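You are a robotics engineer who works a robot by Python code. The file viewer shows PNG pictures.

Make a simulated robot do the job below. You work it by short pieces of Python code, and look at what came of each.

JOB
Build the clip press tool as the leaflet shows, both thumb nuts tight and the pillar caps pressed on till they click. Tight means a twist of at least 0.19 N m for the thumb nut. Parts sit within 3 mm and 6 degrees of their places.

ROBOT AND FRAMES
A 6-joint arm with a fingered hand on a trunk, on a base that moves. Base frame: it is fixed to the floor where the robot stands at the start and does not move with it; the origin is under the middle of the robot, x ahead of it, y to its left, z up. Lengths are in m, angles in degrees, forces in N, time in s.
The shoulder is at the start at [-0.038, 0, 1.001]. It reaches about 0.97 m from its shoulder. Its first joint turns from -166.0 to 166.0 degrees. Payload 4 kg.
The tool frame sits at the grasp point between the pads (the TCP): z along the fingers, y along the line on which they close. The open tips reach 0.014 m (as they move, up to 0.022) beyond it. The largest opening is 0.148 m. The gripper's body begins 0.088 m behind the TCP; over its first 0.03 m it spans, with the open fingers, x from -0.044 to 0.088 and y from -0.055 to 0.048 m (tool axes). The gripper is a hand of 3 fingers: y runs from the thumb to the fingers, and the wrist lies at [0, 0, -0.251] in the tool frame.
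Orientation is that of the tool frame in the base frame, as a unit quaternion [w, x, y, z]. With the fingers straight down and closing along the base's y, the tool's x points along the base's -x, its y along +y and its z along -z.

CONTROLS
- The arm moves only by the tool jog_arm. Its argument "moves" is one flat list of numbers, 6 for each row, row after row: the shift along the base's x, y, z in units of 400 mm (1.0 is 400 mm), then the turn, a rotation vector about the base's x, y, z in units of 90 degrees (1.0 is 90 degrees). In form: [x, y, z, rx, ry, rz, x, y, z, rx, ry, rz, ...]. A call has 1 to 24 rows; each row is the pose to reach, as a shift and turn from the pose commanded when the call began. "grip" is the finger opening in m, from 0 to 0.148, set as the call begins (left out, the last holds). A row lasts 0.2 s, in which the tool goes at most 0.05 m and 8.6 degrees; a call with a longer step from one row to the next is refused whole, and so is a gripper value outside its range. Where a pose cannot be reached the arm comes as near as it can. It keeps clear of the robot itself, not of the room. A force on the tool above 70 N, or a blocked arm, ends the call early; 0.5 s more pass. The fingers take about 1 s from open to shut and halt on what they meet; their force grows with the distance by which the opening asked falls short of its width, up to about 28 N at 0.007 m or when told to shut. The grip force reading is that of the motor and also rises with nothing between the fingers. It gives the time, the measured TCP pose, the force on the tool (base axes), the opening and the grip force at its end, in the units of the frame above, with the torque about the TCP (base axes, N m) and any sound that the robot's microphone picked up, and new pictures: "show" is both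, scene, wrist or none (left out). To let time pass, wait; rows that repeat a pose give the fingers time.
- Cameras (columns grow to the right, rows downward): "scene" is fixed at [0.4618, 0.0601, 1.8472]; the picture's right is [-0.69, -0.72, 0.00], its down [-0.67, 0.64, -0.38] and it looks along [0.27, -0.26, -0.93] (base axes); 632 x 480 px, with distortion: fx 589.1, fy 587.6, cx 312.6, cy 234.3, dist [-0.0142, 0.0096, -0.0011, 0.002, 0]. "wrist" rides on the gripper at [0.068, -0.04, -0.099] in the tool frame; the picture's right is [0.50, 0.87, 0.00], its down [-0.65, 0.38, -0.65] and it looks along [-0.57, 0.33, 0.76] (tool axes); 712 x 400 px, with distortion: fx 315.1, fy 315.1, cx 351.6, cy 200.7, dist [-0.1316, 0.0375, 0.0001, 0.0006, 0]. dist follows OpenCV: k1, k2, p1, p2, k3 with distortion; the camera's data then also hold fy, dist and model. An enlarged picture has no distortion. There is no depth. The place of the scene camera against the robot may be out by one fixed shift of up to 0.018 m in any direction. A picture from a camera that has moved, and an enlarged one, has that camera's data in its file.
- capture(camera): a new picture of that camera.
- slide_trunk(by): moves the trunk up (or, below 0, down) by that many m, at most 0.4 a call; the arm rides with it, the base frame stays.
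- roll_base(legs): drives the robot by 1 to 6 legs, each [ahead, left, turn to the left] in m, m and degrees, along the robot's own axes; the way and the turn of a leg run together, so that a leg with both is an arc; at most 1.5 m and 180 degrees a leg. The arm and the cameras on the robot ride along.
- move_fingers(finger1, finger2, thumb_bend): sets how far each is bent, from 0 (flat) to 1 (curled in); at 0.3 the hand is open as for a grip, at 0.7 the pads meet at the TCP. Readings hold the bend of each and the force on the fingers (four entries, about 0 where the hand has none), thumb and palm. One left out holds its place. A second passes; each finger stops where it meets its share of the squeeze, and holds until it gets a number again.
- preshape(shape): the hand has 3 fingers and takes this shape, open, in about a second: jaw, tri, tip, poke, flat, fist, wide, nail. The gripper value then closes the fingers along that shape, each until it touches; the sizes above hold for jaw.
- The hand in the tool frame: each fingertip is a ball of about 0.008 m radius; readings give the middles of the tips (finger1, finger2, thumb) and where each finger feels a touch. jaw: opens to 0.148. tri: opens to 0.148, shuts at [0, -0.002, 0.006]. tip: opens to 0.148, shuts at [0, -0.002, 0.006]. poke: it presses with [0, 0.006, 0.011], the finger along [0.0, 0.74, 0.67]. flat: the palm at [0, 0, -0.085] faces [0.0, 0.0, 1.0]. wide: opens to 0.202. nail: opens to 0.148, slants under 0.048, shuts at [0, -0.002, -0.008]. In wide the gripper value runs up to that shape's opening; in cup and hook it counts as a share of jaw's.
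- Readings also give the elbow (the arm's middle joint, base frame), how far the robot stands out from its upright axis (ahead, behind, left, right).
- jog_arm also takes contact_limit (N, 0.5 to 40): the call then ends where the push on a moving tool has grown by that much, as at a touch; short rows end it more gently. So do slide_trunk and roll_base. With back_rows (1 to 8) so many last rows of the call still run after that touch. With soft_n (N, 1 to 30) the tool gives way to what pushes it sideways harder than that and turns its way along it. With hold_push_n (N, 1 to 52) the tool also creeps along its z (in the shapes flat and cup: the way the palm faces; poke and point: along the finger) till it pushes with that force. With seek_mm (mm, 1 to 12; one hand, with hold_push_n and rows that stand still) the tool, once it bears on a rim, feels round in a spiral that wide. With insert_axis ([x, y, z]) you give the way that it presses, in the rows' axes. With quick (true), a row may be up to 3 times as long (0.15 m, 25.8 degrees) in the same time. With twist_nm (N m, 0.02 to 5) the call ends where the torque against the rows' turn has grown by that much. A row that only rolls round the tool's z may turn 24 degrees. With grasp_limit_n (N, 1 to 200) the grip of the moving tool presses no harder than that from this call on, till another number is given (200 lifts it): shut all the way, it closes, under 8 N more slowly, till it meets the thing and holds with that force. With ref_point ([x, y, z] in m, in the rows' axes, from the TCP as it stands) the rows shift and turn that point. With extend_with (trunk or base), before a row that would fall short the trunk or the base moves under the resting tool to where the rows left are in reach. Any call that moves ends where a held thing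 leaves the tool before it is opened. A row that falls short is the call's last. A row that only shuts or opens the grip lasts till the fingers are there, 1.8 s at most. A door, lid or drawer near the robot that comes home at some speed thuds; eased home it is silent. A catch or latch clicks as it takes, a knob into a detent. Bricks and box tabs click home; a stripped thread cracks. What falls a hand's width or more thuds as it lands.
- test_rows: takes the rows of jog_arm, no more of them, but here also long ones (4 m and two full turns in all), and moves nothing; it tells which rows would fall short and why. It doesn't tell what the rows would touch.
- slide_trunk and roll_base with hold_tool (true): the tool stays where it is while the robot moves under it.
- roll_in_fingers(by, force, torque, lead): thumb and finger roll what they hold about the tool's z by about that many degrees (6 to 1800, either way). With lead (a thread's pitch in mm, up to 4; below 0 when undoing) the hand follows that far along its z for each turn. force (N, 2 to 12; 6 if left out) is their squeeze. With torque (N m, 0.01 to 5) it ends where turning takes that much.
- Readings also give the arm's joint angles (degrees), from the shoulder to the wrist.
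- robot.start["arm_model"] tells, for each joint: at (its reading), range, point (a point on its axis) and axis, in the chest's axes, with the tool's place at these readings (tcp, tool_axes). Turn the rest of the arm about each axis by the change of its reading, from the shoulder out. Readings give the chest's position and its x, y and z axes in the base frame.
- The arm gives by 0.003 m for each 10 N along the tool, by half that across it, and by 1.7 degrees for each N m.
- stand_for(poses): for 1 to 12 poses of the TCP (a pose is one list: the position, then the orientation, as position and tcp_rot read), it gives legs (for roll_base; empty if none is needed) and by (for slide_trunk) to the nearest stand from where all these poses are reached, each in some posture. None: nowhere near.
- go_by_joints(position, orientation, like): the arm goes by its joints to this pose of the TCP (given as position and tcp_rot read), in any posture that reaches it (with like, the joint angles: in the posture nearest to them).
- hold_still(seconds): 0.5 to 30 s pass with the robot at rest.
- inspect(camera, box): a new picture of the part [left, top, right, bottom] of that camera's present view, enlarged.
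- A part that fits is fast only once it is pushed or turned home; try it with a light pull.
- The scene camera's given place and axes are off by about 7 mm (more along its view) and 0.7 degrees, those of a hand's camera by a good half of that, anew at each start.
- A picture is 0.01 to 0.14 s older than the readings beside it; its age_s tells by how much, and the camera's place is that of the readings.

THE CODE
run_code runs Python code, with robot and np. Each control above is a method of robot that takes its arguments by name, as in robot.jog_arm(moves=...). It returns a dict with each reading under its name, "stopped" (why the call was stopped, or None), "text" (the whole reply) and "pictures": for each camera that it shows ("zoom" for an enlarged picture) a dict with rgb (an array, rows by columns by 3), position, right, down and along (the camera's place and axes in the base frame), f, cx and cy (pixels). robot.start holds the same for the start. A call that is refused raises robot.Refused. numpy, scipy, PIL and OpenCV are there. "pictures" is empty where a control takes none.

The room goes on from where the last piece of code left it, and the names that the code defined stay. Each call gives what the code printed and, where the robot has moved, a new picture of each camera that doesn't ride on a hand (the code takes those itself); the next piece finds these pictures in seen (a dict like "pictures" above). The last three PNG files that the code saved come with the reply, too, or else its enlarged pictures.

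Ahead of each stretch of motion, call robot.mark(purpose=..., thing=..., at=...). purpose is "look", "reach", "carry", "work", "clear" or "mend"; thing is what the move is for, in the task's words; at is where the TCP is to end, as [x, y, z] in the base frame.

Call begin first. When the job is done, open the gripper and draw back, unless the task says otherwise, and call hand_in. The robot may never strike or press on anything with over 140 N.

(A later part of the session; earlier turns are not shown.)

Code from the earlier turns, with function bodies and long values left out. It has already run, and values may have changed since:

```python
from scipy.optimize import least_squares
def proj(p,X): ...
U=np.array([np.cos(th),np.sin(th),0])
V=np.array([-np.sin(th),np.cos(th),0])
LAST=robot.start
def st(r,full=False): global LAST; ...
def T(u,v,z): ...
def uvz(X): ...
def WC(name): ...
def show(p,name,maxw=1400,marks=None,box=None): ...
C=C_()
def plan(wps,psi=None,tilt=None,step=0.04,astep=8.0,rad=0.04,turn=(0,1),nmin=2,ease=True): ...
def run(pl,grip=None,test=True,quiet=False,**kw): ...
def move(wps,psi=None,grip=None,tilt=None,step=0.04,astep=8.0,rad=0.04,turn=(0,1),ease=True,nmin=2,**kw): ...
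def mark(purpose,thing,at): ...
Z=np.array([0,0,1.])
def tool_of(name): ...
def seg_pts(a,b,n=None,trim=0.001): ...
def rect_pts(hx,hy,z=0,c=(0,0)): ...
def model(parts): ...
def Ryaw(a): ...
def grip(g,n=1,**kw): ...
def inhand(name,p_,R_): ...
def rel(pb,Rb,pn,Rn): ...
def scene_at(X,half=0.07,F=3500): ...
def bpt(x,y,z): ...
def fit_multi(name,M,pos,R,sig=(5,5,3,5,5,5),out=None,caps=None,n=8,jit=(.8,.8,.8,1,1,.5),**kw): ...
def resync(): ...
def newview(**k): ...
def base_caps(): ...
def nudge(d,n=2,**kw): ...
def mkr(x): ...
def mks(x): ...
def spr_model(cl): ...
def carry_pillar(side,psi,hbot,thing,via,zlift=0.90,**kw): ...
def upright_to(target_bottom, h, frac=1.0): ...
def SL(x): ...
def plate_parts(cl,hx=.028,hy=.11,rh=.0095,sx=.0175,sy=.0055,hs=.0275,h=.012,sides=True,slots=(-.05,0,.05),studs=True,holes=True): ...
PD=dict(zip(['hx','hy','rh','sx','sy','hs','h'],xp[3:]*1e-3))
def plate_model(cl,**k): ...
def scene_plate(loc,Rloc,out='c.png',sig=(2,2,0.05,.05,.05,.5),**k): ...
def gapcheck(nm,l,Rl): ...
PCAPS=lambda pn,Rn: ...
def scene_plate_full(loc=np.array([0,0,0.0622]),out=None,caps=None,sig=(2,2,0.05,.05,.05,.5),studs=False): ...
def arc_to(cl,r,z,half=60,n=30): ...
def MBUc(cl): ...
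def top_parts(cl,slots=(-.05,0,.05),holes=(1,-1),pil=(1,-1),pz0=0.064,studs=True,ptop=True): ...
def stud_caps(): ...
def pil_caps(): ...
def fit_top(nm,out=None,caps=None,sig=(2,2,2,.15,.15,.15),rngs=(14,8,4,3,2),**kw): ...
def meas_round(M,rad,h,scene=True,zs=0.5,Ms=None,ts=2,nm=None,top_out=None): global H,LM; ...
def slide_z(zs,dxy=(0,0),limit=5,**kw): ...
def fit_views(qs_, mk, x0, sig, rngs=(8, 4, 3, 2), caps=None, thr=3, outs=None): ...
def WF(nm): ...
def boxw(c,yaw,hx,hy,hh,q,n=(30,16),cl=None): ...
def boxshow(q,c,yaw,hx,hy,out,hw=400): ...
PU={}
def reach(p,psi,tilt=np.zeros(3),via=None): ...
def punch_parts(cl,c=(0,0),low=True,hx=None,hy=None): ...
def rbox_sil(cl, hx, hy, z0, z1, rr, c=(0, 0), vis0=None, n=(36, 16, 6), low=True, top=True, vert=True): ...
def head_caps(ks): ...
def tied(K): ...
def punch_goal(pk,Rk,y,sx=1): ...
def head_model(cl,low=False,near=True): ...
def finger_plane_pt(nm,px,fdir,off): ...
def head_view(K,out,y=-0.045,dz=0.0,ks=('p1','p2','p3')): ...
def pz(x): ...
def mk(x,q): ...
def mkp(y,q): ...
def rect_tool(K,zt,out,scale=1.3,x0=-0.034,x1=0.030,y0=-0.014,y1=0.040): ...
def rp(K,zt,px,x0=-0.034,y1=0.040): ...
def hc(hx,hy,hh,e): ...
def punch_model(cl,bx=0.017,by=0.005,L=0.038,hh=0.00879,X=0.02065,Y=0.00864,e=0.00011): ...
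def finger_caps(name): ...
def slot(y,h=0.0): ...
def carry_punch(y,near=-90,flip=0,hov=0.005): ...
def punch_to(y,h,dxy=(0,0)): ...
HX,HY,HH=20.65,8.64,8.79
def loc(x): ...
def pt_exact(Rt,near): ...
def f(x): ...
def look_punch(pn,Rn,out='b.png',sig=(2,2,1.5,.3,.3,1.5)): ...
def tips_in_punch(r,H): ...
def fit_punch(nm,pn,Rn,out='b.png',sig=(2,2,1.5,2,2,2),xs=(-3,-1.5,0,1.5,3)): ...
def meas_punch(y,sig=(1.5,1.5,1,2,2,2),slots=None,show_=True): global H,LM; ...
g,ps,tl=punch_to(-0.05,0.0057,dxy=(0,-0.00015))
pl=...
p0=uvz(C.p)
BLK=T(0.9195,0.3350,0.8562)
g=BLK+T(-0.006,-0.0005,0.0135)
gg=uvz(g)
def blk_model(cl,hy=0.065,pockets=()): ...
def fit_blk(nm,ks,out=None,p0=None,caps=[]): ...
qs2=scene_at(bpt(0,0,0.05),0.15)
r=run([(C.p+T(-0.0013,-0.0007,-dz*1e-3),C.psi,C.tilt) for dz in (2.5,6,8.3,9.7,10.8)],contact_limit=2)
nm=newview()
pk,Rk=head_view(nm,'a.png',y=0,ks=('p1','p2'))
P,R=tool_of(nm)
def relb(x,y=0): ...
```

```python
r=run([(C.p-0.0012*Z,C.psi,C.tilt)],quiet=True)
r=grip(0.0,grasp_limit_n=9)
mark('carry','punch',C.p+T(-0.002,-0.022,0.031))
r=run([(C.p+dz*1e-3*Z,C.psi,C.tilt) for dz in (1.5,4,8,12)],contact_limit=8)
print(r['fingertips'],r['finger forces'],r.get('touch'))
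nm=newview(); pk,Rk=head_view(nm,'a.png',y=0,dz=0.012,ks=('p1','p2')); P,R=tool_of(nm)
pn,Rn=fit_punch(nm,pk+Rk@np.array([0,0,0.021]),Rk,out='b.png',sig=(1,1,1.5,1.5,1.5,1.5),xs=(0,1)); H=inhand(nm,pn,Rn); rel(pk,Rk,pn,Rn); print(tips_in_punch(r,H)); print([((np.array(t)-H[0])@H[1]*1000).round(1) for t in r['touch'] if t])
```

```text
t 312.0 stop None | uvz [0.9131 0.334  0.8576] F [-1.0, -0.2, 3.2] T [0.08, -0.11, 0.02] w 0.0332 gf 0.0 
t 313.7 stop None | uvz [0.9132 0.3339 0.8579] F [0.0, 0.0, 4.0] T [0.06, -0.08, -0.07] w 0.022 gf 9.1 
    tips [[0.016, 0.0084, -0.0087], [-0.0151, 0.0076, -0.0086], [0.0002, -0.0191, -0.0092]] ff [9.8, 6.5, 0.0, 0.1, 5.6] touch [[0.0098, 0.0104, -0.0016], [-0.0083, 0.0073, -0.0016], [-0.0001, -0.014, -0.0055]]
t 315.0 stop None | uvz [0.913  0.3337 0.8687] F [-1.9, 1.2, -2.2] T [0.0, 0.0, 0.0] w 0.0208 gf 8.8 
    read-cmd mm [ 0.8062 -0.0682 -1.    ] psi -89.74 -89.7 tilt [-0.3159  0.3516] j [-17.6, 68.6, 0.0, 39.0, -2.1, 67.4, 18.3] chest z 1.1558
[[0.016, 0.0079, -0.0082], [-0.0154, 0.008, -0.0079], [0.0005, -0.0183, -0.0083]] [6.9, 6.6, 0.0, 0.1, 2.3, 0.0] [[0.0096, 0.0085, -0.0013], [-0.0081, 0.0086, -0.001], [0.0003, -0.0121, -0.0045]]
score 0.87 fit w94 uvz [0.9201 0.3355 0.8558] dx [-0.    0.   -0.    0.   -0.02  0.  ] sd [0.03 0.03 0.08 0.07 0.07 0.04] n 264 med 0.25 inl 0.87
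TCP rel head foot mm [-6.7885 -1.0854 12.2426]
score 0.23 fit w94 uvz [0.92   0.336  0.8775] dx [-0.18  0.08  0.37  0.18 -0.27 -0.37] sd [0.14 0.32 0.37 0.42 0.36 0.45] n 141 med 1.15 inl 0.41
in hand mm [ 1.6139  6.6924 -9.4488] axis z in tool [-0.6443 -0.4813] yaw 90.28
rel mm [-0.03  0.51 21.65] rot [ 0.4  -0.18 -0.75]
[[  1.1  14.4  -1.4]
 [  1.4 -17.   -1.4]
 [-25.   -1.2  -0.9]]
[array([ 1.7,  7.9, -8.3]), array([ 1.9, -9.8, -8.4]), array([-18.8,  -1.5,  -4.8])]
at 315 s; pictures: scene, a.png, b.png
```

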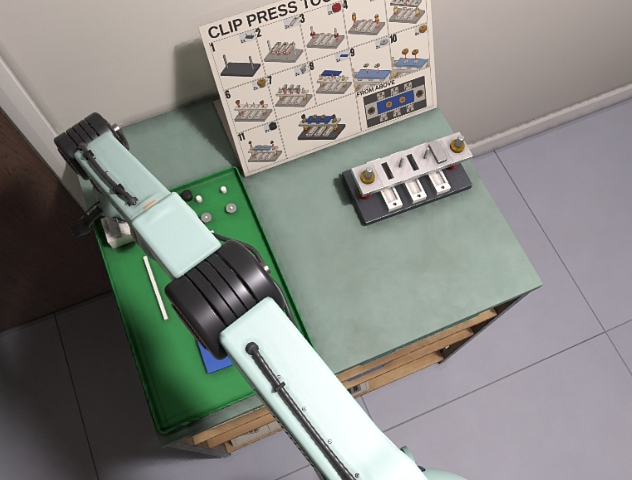

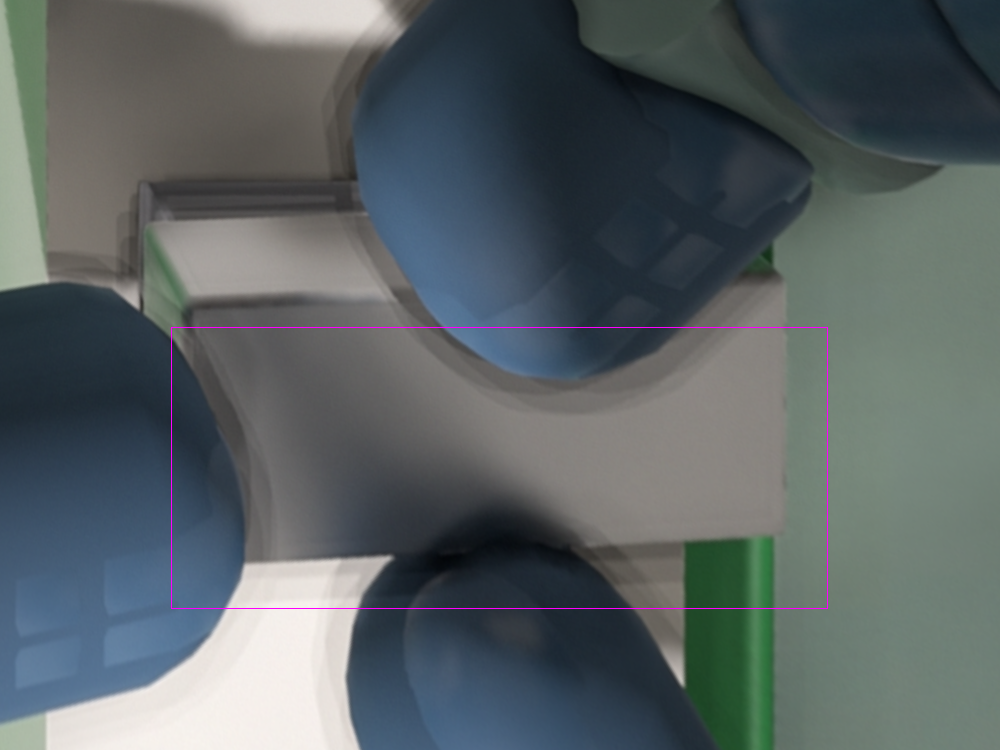

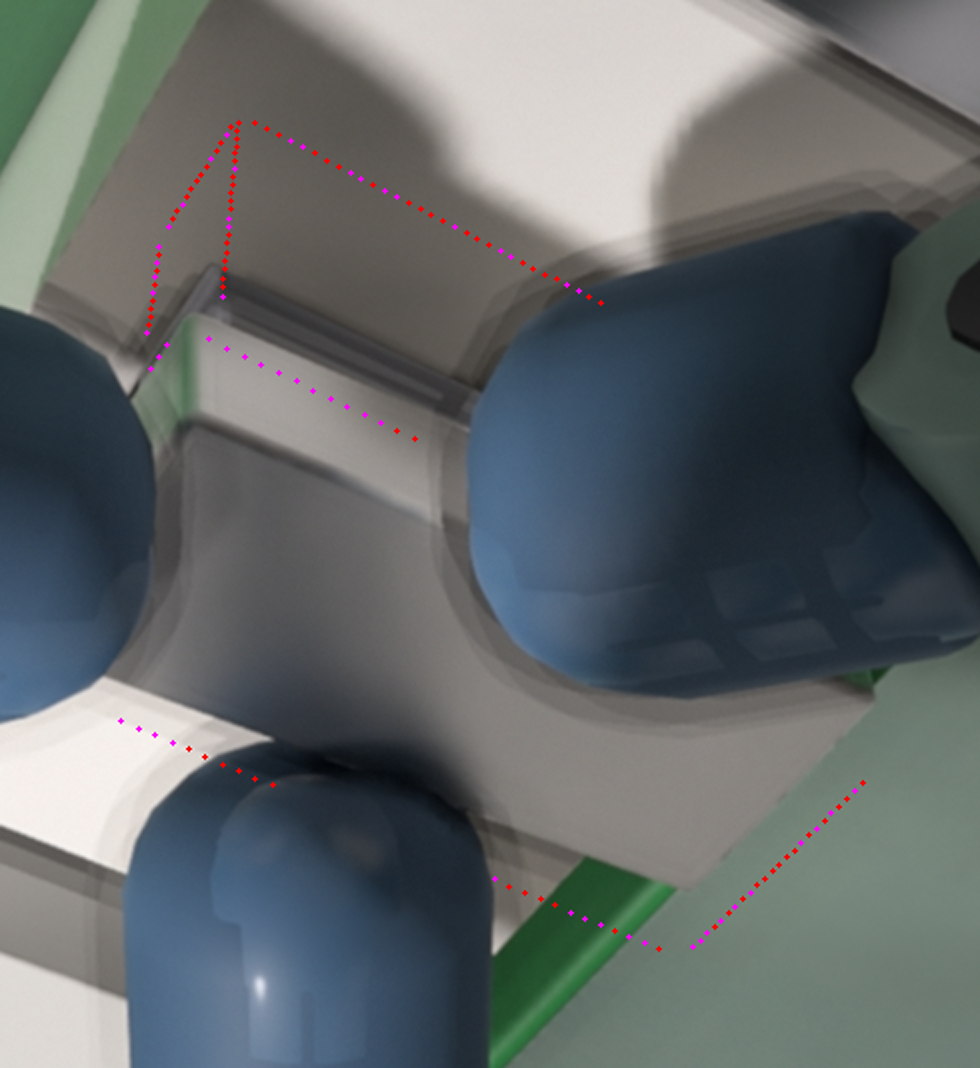

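```python
def hv_px(K,a_,b_,y,dz,pts):
    q=WC(K); c=a_+b_@np.array([0,y,0.009+dz]); pts=np.array(pts,float)
    return proj(q,c+np.stack([pts[:,0]/999*0.064-0.032,0.030-pts[:,1]/749*0.048,0*pts[:,0]],1)@b_.T)
o_=hv_px(nm,pk,Rk,0,0.012,[(191,309),(785,279),(783,536),(149,224),(250,562),(360,214)])
q=WC(nm)
def f(x):
    l,Rl=loc(x); X=np.array([(-HX,HY,0),(HX,HY,0),(HX,-HY,0),(-HX-.1,HY+.1,-HH),(x[6],-HY,0),(x[7],HY+.1,-HH)])*1e-3
    return (proj(q,pk+(l+X@Rl.T)@Rk.T)-o_).ravel()
s2=least_squares(f,[0,0,17,0,0,0,-17,-5]); print(s2.x.round(2),s2.fun.round(1))
l,Rl=loc(s2.x); pn,Rn=pk+Rk@l,Rk@Rl; H=inhand(nm,pn,Rn); print(tips_in_punch(r,H)); print([((np.array(t)-H[0])@H[1]*1000).round(1) for t in r['touch'] if t])
```

```text
[  1.98  -0.84  16.05   0.08   3.55   0.35 -16.66  -4.91] [ 0.9 -0.2 -1.2  1.   1.3 -0.7 -0.7 -0.8 -0.2  0.5 -0.1  0.3]
in hand mm [ 0.3051  8.745  -3.8532] axis z in tool [-0.5539  3.2503] yaw 89.43
[[ -0.9  15.7   4.1]
 [ -1.1 -15.7   4.1]
 [-27.3   0.5   2.9]]
[array([-0. ,  9.3, -2.7]), array([-0.1, -8.4, -2.8]), array([-20.8,   0.2,  -0.5])]
at 315 s; pictures: none, as the robot has not moved
```

```python
mark('mend','punch',C.p+T(-0.0025,0,-0.0105))
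r=run([(C.p+T(dx*1e-3,0.0004,-dz*1e-3),C.psi,C.tilt) for dx,dz in ((-1.8,2),(-2.5,5),(-2.5,7.5),(-2.5,9.3),(-2.5,10.8),(-2.5,10.8),(-2.5,10.8))],contact_limit=10)
print(r['fingertips'],r['finger forces'],r.get('touch'),[l for l in r['text'].split('\n') if 'mean' in l])
nm=newview(); pk,Rk=head_view(nm,'a.png',y=0,ks=('p1','p2')); P,R=tool_of(nm); print('tips',relb(r['fingertips']),'touch',[relb(t) for t in r['touch'] if t])
```

```text
t 316.4 stop stopped in row 5: the held thing left the tool; the commanded pose is now the measured one | uvz [0.911  0.334  0.8615] F [0.7, 1.1, -1.4] T [-0.01, 0.01, -0.06] w 0.0216 gf 6.1 
    stopped in row 5: the held thing left the tool; the commanded pose is now the measured one
[[0.016, 0.0079, -0.0082], [-0.0149, 0.0071, -0.0079], [-0.0001, -0.019, -0.0097]] [4.4, 4.1, 0.1, 0.0, 1.0, 0.0] [[0.0083, 0.0091, -0.0012], [-0.0092, 0.0093, -0.0011], [-0.0022, -0.0128, -0.0024]] []
score 0.87 fit w95 uvz [0.9191 0.3345 0.8561] dx [ 0.   -0.   -0.01 -0.01 -0.01 -0.  ] sd [0.03 0.04 0.08 0.06 0.07 0.03] n 262 med 0.26 inl 0.89
TCP rel head foot mm [-8.3392  0.1891  4.6037]
tips [[ -0.3  16.2  12.7]
 [ -1.3 -14.7  12.5]
 [-27.3   0.3  14.4]] touch [array([0.8, 8.4, 5.7]), array([ 0.9, -9.1,  5.7]), array([-21.1,  -1.9,   7.1])]
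at 316 s; pictures: scene, a.png
```

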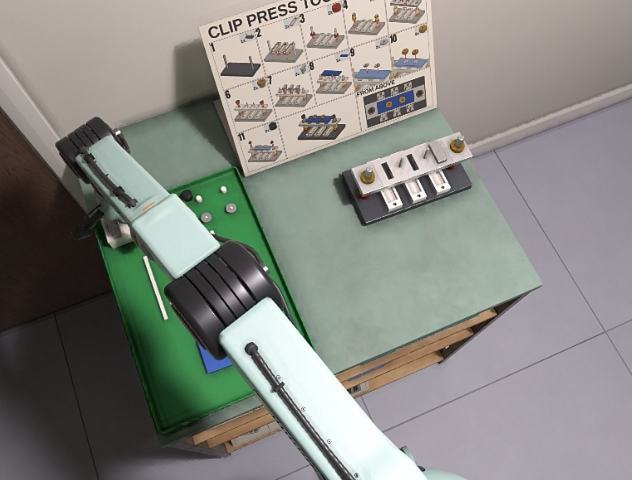

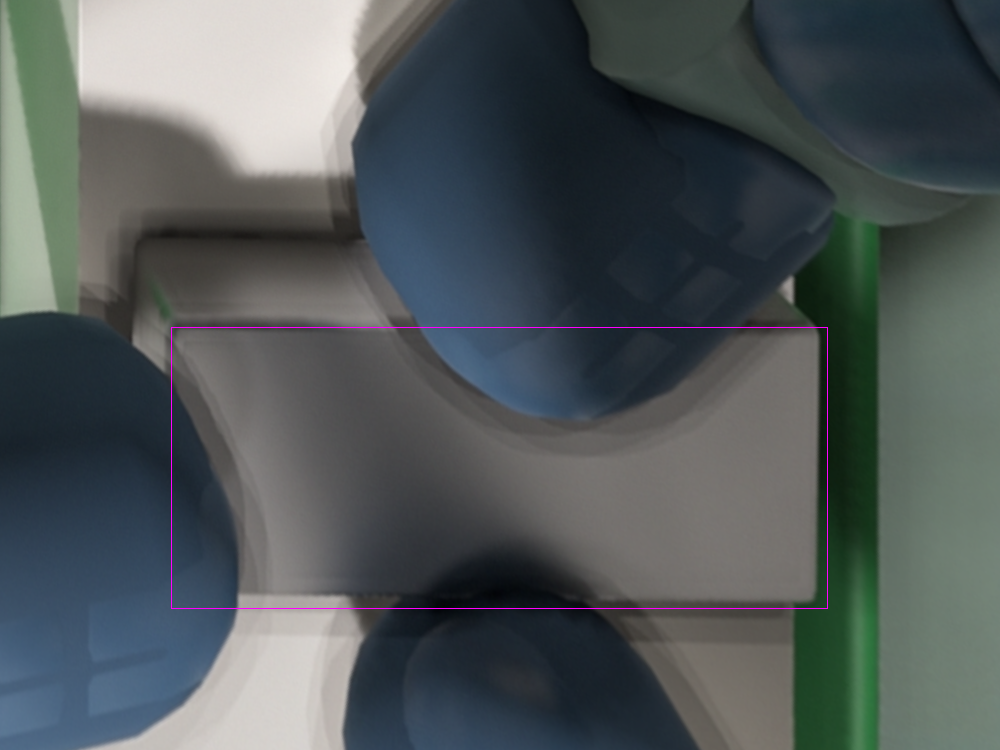

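```python
resync()
r=run([(C.p+T(0,0,-dz*1e-3),C.psi,U*a_) for dz,a_ in ((1.2,1.5),(2.6,3),(3.8,3))],contact_limit=10)
print(r['fingertips'],r['finger forces'],r.get('touch'))
r=grip(0.0,n=2,grasp_limit_n=12); print([l for l in r['text'].split('\n') if 'mean' in l])
nm=newview(); pk,Rk=head_view(nm,'a.png',y=0,ks=('p1','p2')); P,R=tool_of(nm); print('tips',relb(r['fingertips']),'touch',[relb(t) for t in r['touch'] if t])
```

```text
t 317.5 stop None | uvz [0.9101 0.334  0.8606] F [0.3, 1.0, 4.5] T [-0.01, 0.05, -0.02] w 0.0215 gf 9.2 
    read-cmd mm [-0.8542 -0.0171  2.9   ] psi -89.75 -89.74 tilt [ 3.0184 -0.2402] j [-16.6, 67.1, 0.0, 43.6, 1.3, 62.8, 15.9] chest z 1.1559
[[0.016, 0.0079, -0.0082], [-0.0151, 0.0071, -0.0085], [-0.0002, -0.0178, -0.0099]] [7.4, 7.6, 0.0, 0.1, 5.9, 0.1] [[0.0087, 0.0089, -0.0011], [-0.0091, 0.0077, -0.001], [-0.0006, -0.013, -0.0042]]
t 318.0 stop None | uvz [0.9101 0.3338 0.8605] F [-0.2, 1.0, 4.9] T [-0.02, -0.01, -0.03] w 0.0213 gf 11.9 
    tips [[0.0163, 0.0076, -0.0082], [-0.0151, 0.0071, -0.0085], [-0.0002, -0.0178, -0.0099]] ff [9.1, 9.5, 0.0, 0.1, 7.9] touch [[0.009, 0.0089, -0.0012], [-0.0091, 0.0084, -0.0005], [0.0003, -0.0127, -0.004]]
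['mean force: [0.07, 0.94, 4.82]']
score 0.86 fit w96 uvz [0.9202 0.3354 0.8569] dx [-0.   -0.    0.    0.   -0.01  0.  ] sd [0.03 0.03 0.08 0.07 0.07 0.03] n 264 med 0.24 inl 0.86
TCP rel head foot mm [-9.0767  0.1629  3.7794]
tips [[ -1.4  15.9  12.8]
 [ -2.1 -15.4  11.5]
 [-26.9  -0.4  13.6]] touch [array([-0.1,  9. ,  5.5]), array([-0.7, -9. ,  3.8]), array([-21.8,   0.4,   7.8])]
at 318 s; pictures: scene, a.png
```

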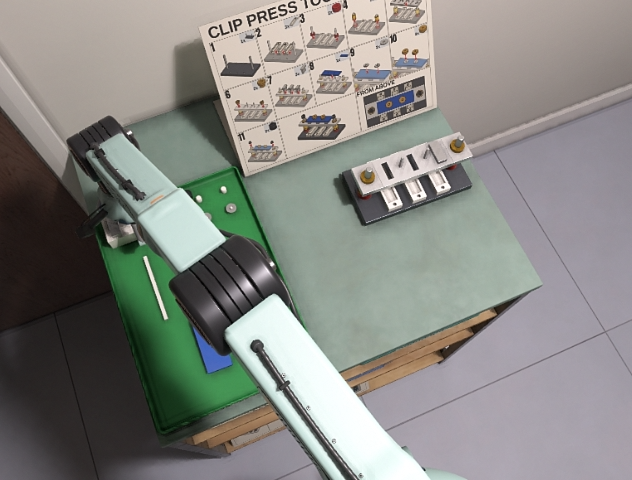

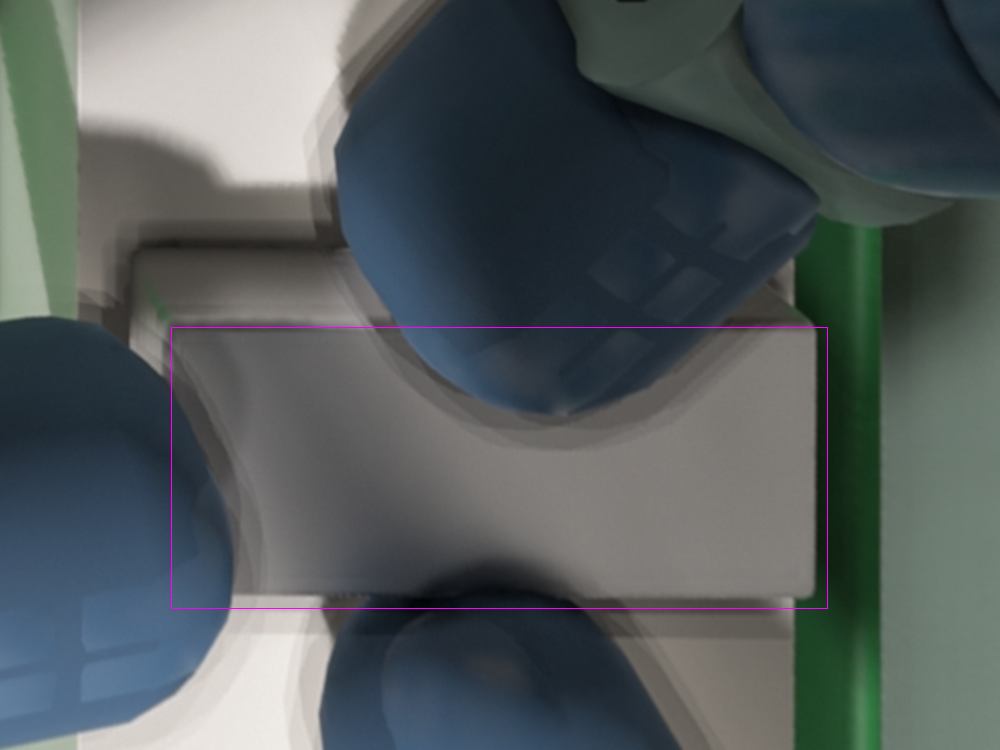

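```python
r=grip(0.029)
r=grip(0.0,n=2,grasp_limit_n=11); print([l for l in r['text'].split('\n') if 'mean' in l])
nm=newview(); pk,Rk=head_view(nm,'a.png',y=0,ks=('p1','p2')); P,R=tool_of(nm); print('tips',relb(r['fingertips']),'touch',[relb(t) for t in r['touch'] if t])
```

```text
t 319.7 stop None | uvz [0.9099 0.3339 0.8605] F [0.5, 0.2, -0.7] T [0.04, 0.02, -0.01] w 0.0292 gf 0.0 
    tips [[0.0191, 0.0112, -0.0082], [-0.0196, 0.0111, -0.0081], [0.0009, -0.0231, -0.0081]] ff [0.1, 0.0, 0.1, 0.1, 0.0] touch None
t 320.9 stop None | uvz [0.9096 0.3343 0.8599] F [-1.4, 0.9, 0.3] T [-0.04, 0.03, 0.02] w 0.0187 gf 7.7 
    tips [[0.0154, 0.0068, -0.0082], [-0.0154, 0.0065, -0.0084], [-0.001, -0.0155, -0.0083]] ff [6.8, 6.2, 0.0, 0.1, 5.7] touch [[0.01, 0.0091, -0.0016], [-0.0089, 0.0097, -0.0012], [-0.0005, -0.0104, -0.004]]
['mean force: [-0.32, 0.27, 0.75]']
score 0.86 fit w97 uvz [0.92   0.3341 0.8558] dx [ 0.   -0.    0.    0.01  0.    0.  ] sd [0.03 0.03 0.08 0.07 0.07 0.03] n 260 med 0.22 inl 0.87
TCP rel head foot mm [-9.9336  0.2158  3.9828]
tips [[ -3.   15.1  13. ]
 [ -3.6 -15.6  11.6]
 [-25.5  -1.1  12.2]] touch [array([-0.8, 10. ,  6.1]), array([-0.3, -8.8,  4.7]), array([-20.3,  -0.4,   7.9])]
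at 321 s; pictures: scene, a.png
```

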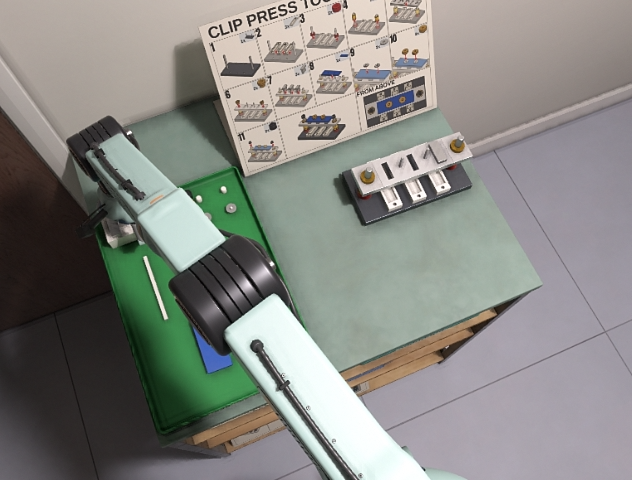

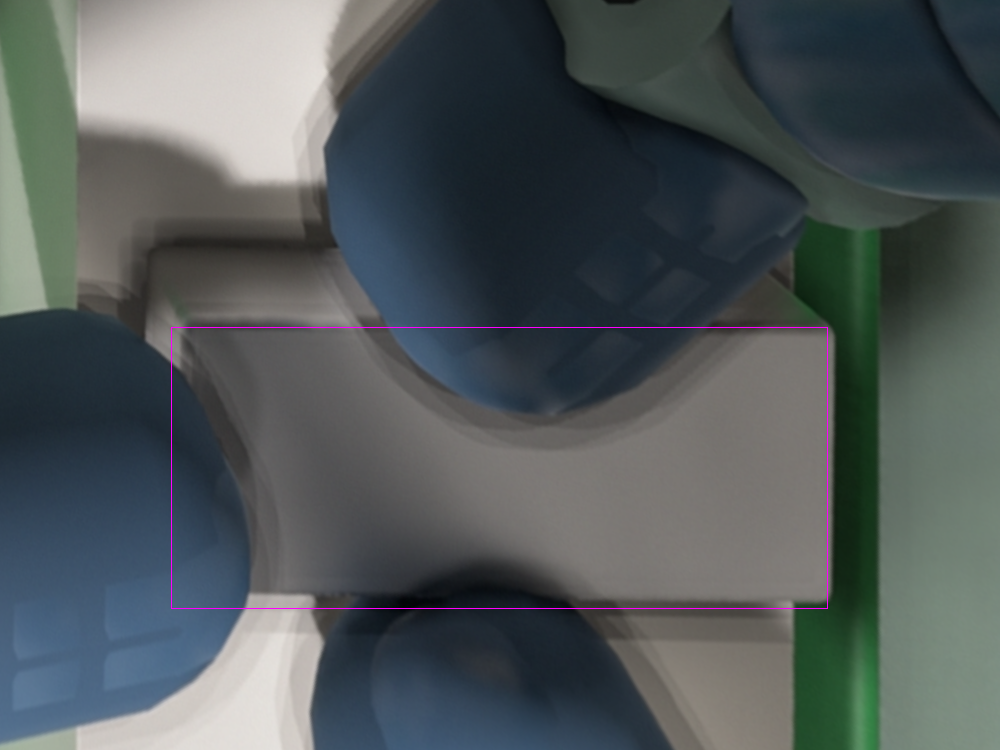

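```python
r=run([(C.p+T(0.001,0,-dz*1e-3),C.psi,C.tilt) for dz in (0,1.2,2.2,3.0)],grip=0.029,contact_limit=3)
nm=newview(); pk,Rk=head_view(nm,'a.png',y=0,ks=('p1','p2')); P,R=tool_of(nm); print('tips',relb(r['fingertips']),r['finger forces'],r.get('touch'))
```

```text
t 321.9 stop stopped in row 1: the force on the tool changed by as much as was asked; the commanded pose now lies on the row's line, as far along as the tool got | uvz [0.9101 0.334  0.8597] F [0.0, 0.6, -0.3] T [0.02, 0.01, 0.01] w 0.0273 gf 0.0 
    stopped in row 1: the force on the tool changed by as much as was asked; the commanded pose now lies on the row's line, as far along as the tool got
score 0.87 fit w98 uvz [0.92   0.3341 0.8558] dx [ 0.  0. -0.  0.  0.  0.] sd [0.03 0.03 0.08 0.07 0.06 0.03] n 267 med 0.23 inl 0.87
TCP rel head foot mm [-9.345  -0.1365  3.8278]
tips [[  0.6  18.9  12.3]
 [  0.6 -20.5  10.9]
 [-29.7   0.1  12.8]] [0.1, 0.0, 0.0, 0.0, 0.0, 0.0] None
at 322 s; pictures: scene, a.png
```

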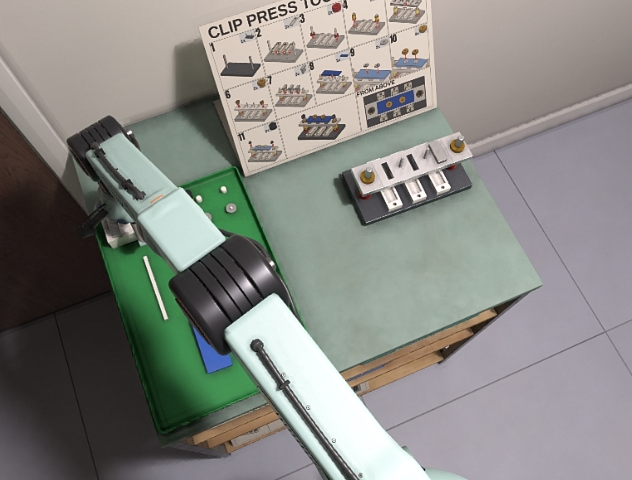

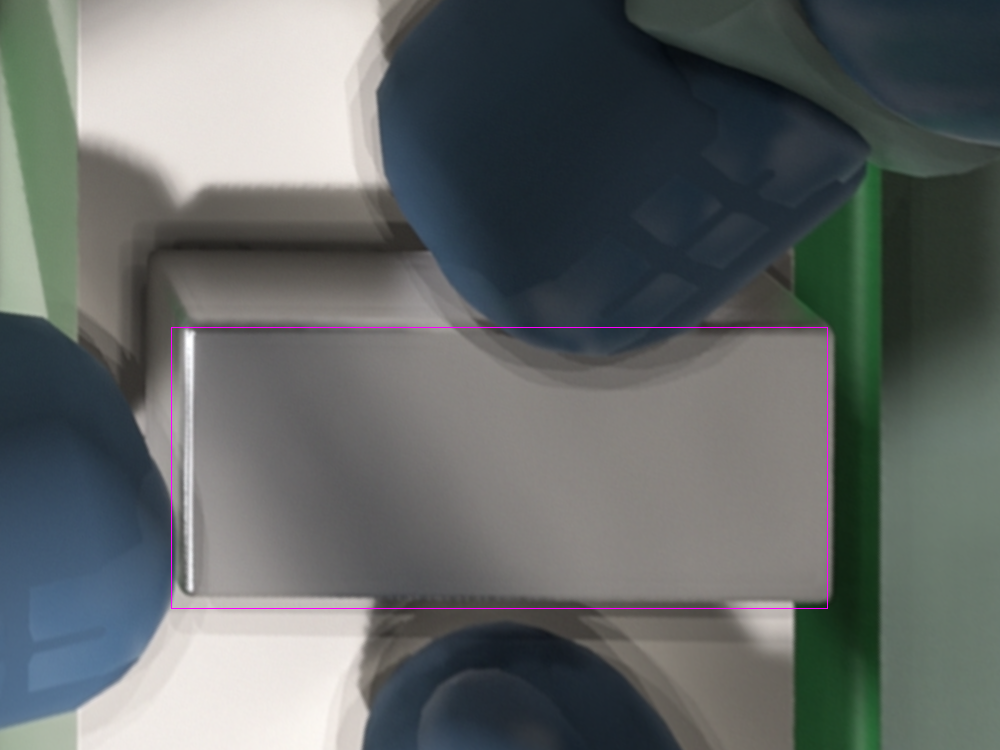

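```python
import inspect
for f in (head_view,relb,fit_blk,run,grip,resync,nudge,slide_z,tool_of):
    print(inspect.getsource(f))
print(C.p,C.psi,C.tilt)
```

```text
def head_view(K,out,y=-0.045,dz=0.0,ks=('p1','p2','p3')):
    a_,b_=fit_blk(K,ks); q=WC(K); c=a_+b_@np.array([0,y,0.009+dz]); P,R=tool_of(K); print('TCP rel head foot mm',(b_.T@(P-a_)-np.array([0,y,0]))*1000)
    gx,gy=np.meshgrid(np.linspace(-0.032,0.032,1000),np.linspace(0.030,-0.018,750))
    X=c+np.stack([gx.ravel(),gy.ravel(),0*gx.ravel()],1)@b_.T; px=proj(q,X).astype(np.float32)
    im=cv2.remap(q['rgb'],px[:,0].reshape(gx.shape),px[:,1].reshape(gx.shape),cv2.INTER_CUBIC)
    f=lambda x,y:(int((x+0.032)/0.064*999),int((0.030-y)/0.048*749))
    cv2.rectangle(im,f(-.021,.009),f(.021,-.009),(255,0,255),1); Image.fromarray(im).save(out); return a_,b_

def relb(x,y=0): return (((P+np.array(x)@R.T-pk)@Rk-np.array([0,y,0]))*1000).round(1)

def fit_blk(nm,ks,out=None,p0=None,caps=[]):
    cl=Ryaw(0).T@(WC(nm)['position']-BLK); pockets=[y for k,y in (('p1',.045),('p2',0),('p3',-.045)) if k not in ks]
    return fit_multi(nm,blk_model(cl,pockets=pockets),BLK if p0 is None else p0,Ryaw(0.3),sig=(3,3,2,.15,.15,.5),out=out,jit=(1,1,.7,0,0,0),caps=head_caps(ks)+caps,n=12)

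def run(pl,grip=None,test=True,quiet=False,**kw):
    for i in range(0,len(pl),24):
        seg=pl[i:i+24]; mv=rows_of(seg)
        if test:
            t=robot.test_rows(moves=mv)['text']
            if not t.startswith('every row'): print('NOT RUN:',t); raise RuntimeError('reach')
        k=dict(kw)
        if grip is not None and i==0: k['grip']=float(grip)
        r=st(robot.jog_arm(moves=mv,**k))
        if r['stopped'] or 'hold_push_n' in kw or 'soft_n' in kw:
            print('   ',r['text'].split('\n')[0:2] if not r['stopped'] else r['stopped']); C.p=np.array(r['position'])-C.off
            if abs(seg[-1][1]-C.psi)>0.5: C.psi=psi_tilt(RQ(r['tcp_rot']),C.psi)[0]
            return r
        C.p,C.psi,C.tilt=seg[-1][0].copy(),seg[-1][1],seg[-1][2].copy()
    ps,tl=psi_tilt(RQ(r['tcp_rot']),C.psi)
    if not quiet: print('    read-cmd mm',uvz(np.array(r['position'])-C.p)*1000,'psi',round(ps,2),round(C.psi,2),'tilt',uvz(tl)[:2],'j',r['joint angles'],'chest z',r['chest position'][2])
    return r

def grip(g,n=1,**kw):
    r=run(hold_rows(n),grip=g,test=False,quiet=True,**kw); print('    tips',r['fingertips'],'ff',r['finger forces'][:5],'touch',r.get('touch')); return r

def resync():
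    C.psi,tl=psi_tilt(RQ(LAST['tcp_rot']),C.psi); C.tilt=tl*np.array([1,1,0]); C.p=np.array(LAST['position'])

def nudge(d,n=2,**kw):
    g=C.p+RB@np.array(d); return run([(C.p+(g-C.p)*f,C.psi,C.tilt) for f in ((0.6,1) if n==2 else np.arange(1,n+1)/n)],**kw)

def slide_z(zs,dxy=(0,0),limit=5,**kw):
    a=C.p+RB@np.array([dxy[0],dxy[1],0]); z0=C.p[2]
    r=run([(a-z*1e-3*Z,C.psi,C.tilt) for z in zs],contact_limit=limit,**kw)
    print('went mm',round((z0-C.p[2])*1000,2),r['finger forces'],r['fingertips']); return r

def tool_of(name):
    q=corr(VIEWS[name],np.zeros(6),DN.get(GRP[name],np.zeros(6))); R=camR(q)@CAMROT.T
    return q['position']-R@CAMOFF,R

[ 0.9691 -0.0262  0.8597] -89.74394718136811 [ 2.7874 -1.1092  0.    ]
at 322 s; pictures: none, as the robot has not moved
```

```python
nm=newview(); pk,Rk=head_view(nm,'a.png',y=0,ks=('p1','p2'))
P,R=tool_of(nm); print(relb(LAST['fingertips']) if True else '')
print(LAST['fingertips'],LAST['position'],LAST['force'],LAST['finger forces'])
show(WC(nm),'b.png')
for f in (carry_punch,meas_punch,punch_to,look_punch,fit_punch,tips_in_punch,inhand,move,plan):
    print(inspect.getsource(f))
```

```text
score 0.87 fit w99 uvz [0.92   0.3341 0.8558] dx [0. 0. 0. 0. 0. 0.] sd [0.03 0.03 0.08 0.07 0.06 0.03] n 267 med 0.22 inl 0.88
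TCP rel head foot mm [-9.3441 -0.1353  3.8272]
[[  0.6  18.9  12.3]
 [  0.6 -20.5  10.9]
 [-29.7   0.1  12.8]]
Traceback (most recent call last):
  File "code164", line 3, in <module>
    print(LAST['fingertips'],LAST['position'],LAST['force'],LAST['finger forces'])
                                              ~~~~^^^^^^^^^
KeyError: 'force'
at 322 s; pictures: a.png
```

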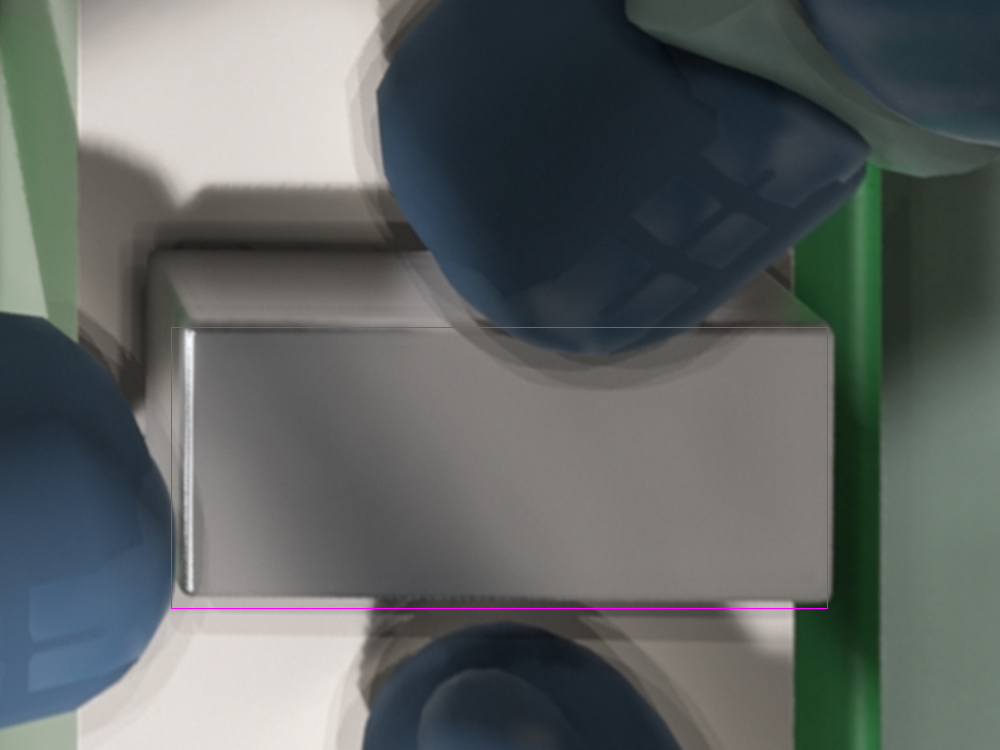

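```python
print({k:v for k,v in LAST.items() if k not in('pictures','text')})
show(WC(nm),'b.png')
```

```text
{'stopped': "stopped in row 1: the force on the tool changed by as much as was asked; the commanded pose now lies on the row's line, as far along as the tool got", 't': 321.9, 'position': [0.9691, -0.0262, 0.8597], 'tcp_rot': [-0.013, 0.826, 0.562, 0.022], 'contact_force': [0.0, 0.6, -0.3], 'ft_torque': [0.02, 0.01, 0.01], 'gripper_width': 0.0273, 'grasp_force': 0.0, 'shape': 'nail', 'bend': [0.67, 0.68, 0.56], 'finger forces': [0.1, 0.0, 0.0, 0.0, 0.0, 0.0], 'fingertips': [[0.0195, 0.0098, -0.0075], [-0.0199, 0.0101, -0.0081], [0.0005, -0.0203, -0.009]], 'joint angles': [-16.6, 67.0, 0.0, 43.7, 1.3, 62.9, 15.9], 'elbow': [0.636, -0.0098, 1.2298], "joints allow a turn about the tool's z of": [150.0, -180.0], 'trunk travel left (down, up)': [-0.3, 0.017], 'robot x, y, heading': [0.2864, 0.0168, -21.7], 'stands out': [0.702, 0.26, 0.364, 0.26], 'chest position': [0.2434, 0.0317, 1.1558], 'chest axes': [[0.9256, -0.3653, -0.0992], [0.3671, 0.9302, 0.0], [0.0923, -0.0364, 0.9951]], 'stopped in row 1': "the force on the tool changed by as much as was asked; the commanded pose now lies on the row's line, as far along as the tool got"}
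at 322 s; pictures: b.png
```

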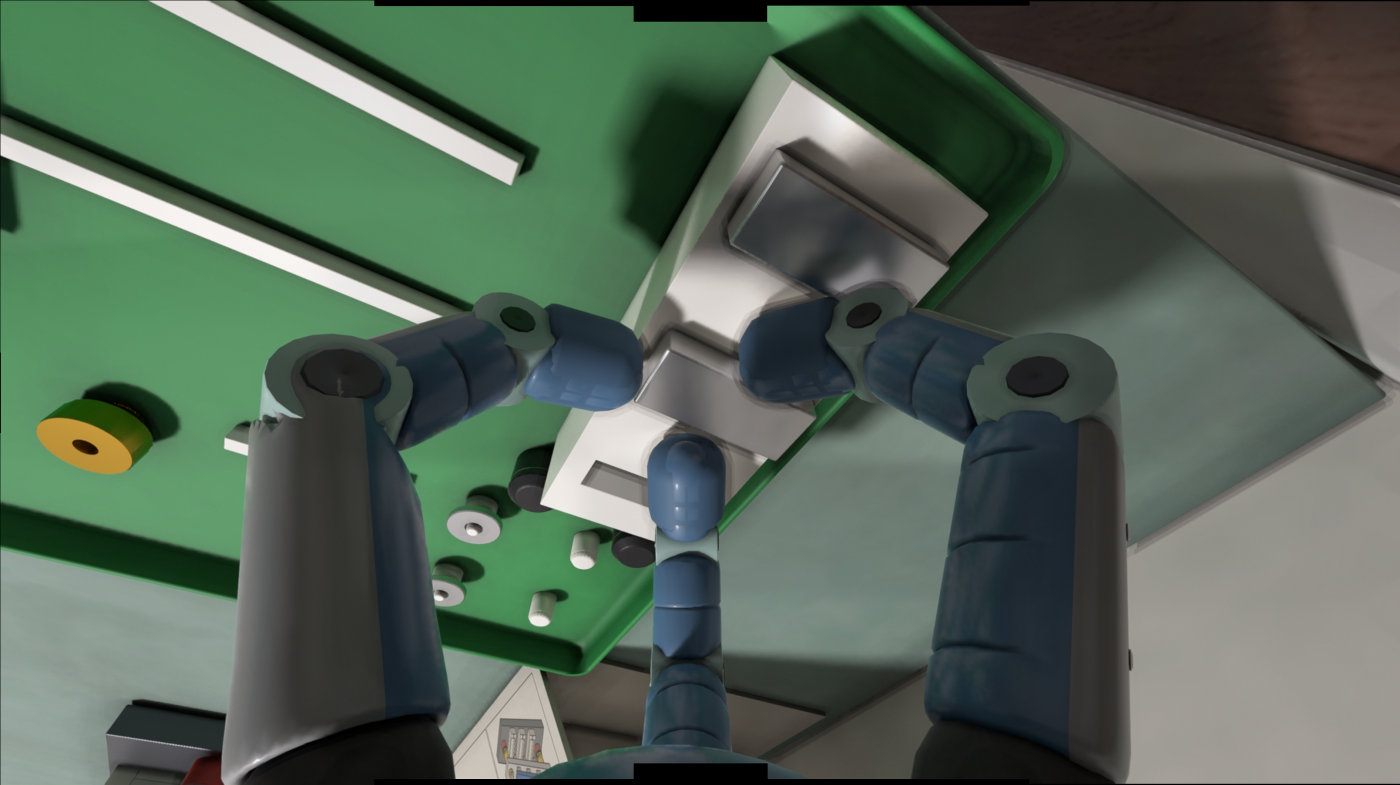

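```python
mark('reach','punch',C.p-0.003*Z)
a=C.p.copy()
r=run([(a-z*1e-3*Z,C.psi,C.tilt) for z in (1.2,2.2,3.0)],contact_limit=4)
nm=newview(); pk,Rk=head_view(nm,'a.png',y=0,ks=('p1','p2'))
P,R=tool_of(nm); print(relb(LAST['fingertips']),LAST['contact_force'],LAST['finger forces'])
```

```text
t 322.6 stop None | uvz [0.9115 0.3358 0.8571] F [0.3, 0.2, 2.9] T [0.09, -0.1, -0.01] w 0.0297 gf 0.0 
    read-cmd mm [1.4146 1.8545 0.4   ] psi -89.91 -89.74 tilt [ 2.9224 -0.18  ] j [-16.7, 67.6, 0.0, 43.2, 1.3, 62.7, 15.9] chest z 1.1559
score 0.86 fit w100 uvz [0.9199 0.335  0.8557] dx [0. 0. 0. 0. 0. 0.] sd [0.03 0.03 0.07 0.06 0.06 0.03] n 278 med 0.23 inl 0.86
TCP rel head foot mm [-8.7338  0.9775  0.4083]
[[  2.5  19.6   9.7]
 [  1.9 -19.2   7.7]
 [-32.2   0.7   8.3]] [0.3, 0.2, 2.9] [2.9, 0.0, 0.0, 0.2, 0.0, 0.0]
at 323 s; pictures: scene, a.png
```

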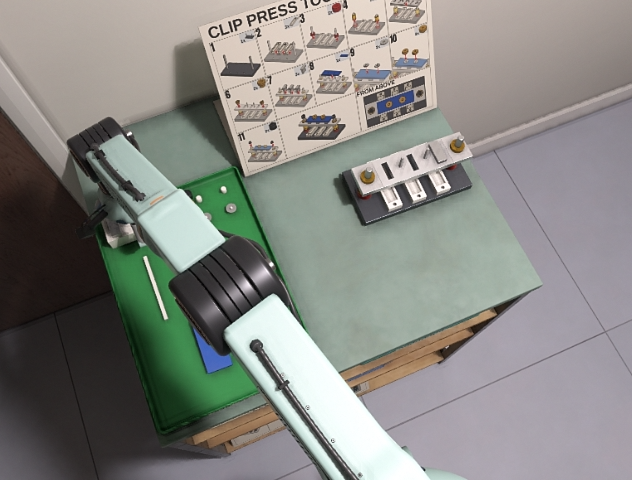

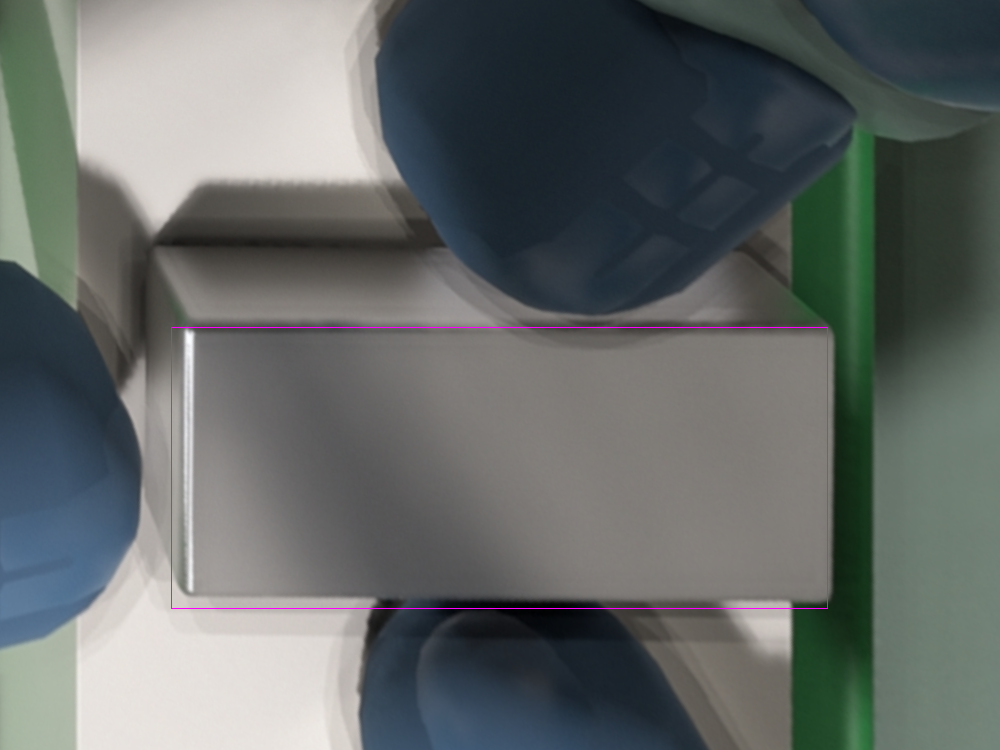

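```python
r=grip(0.0,grasp_limit_n=11)
nm=newview(); pk,Rk=head_view(nm,'a.png',y=0,ks=('p1','p2'))
P,R=tool_of(nm); print(relb(LAST['fingertips']),uvz(np.array(LAST['contact_force'])),LAST['finger forces'])
```

```text
t 323.6 stop None | uvz [0.9118 0.3359 0.8573] F [0.8, -0.8, 2.8] T [0.04, -0.07, -0.06] w 0.0216 gf 10.9 
    tips [[0.0152, 0.0078, -0.0081], [-0.0166, 0.0089, -0.0085], [-0.0003, -0.0189, -0.0091]] ff [4.5, 2.7, 0.0, 0.0, 0.8] touch [[0.0358, 0.019, -0.0067], [-0.0114, 0.0096, -0.0031], [-0.0004, -0.0116, -0.0076]]
score 0.85 fit w101 uvz [0.9199 0.3348 0.8556] dx [ 0. -0.  0. -0.  0.  0.] sd [0.03 0.03 0.07 0.06 0.06 0.03] n 269 med 0.23 inl 0.84
TCP rel head foot mm [-8.3908  1.1798  0.6743]
[[ -0.5  15.8   9.6]
 [  0.3 -15.9   8.3]
 [-27.3   0.5   9.7]] [ 1.0391 -0.4475  2.8   ] [4.5, 2.7, 0.0, 0.0, 0.8, 0.0]
at 324 s; pictures: scene, a.png
```

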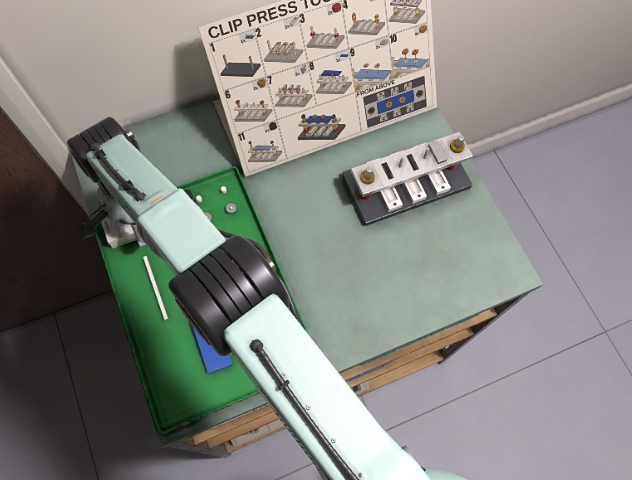

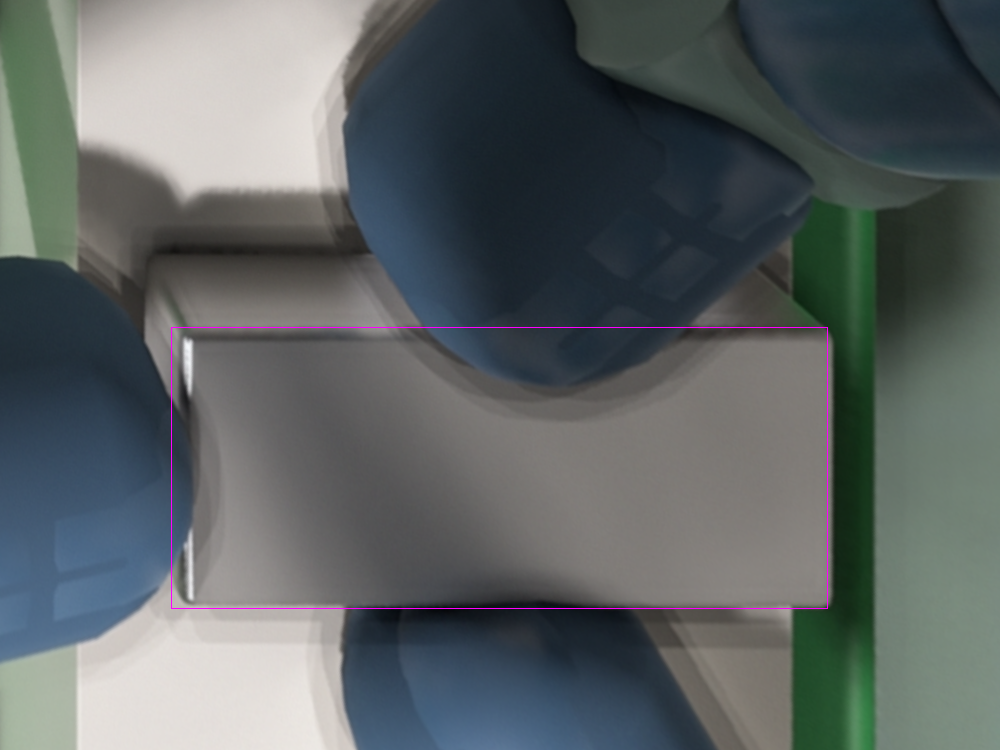

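```python
r=st(robot.hold_still(seconds=0.5)); print(r['finger forces'],r['fingertips'],r.get('touch'),uvz(np.array(r['contact_force'])),r['bend'])
```

```text
t 324.1 stop None | uvz [0.9114 0.3354 0.857 ] F [-1.7, -0.3, 5.3] T [0.05, -0.12, -0.03] w 0.0206 gf 11.0 
[11.3, 8.4, 0.0, 0.0, 7.2, 0.0] [[0.0144, 0.0062, -0.009], [-0.0157, 0.0076, -0.0079], [0.0004, -0.017, -0.0093]] [[0.0083, 0.009, -0.003], [-0.0106, 0.008, -0.0026], [0.0002, -0.0112, -0.0092]] [-1.4686 -0.9073  5.3   ] [0.71, 0.71, 0.58]
at 324 s; pictures: scene
```

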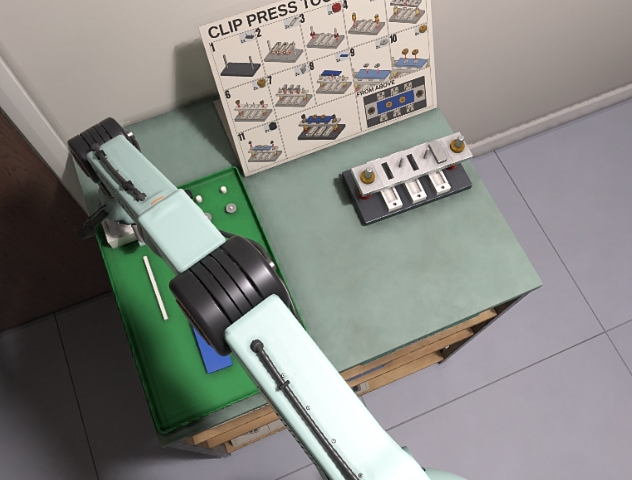

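```python
a=C.p.copy(); mark('carry','punch',a+0.036*Z)
d=-0.0010*U-0.0004*V
r=run([(a+d*f+z*1e-3*Z,C.psi,C.tilt) for f,z in ((0.6,1.5),(1,3.5),(1,6),(1,9))],contact_limit=9)
print(r['finger forces'],r['fingertips'],r.get('touch'),uvz(np.array(r['contact_force'])),r['bend'])
nm=newview(); show(WC(nm),'b.png',box=(900,400,1900,1200))
```

```text
t 325.5 stop None | uvz [0.9107 0.3344 0.8639] F [0.1, -0.8, 0.0] T [0.03, -0.03, 0.01] w 0.0182 gf 9.4 
    read-cmd mm [ 1.5764  0.8446 -1.8   ] psi -89.75 -89.74 tilt [ 2.9234 -0.176 ] j [-16.6, 66.5, 0.0, 44.2, 1.2, 62.9, 16.0] chest z 1.1559
[0.0, 0.1, 0.0, 0.1, 0.0, 0.0] [[0.0106, 0.0059, -0.0101], [-0.0122, 0.0075, -0.0107], [-0.0003, -0.0158, -0.0113]] None [ 0.3887 -0.7063  0.    ] [0.73, 0.73, 0.59]
at 326 s; pictures: scene, b.png
```

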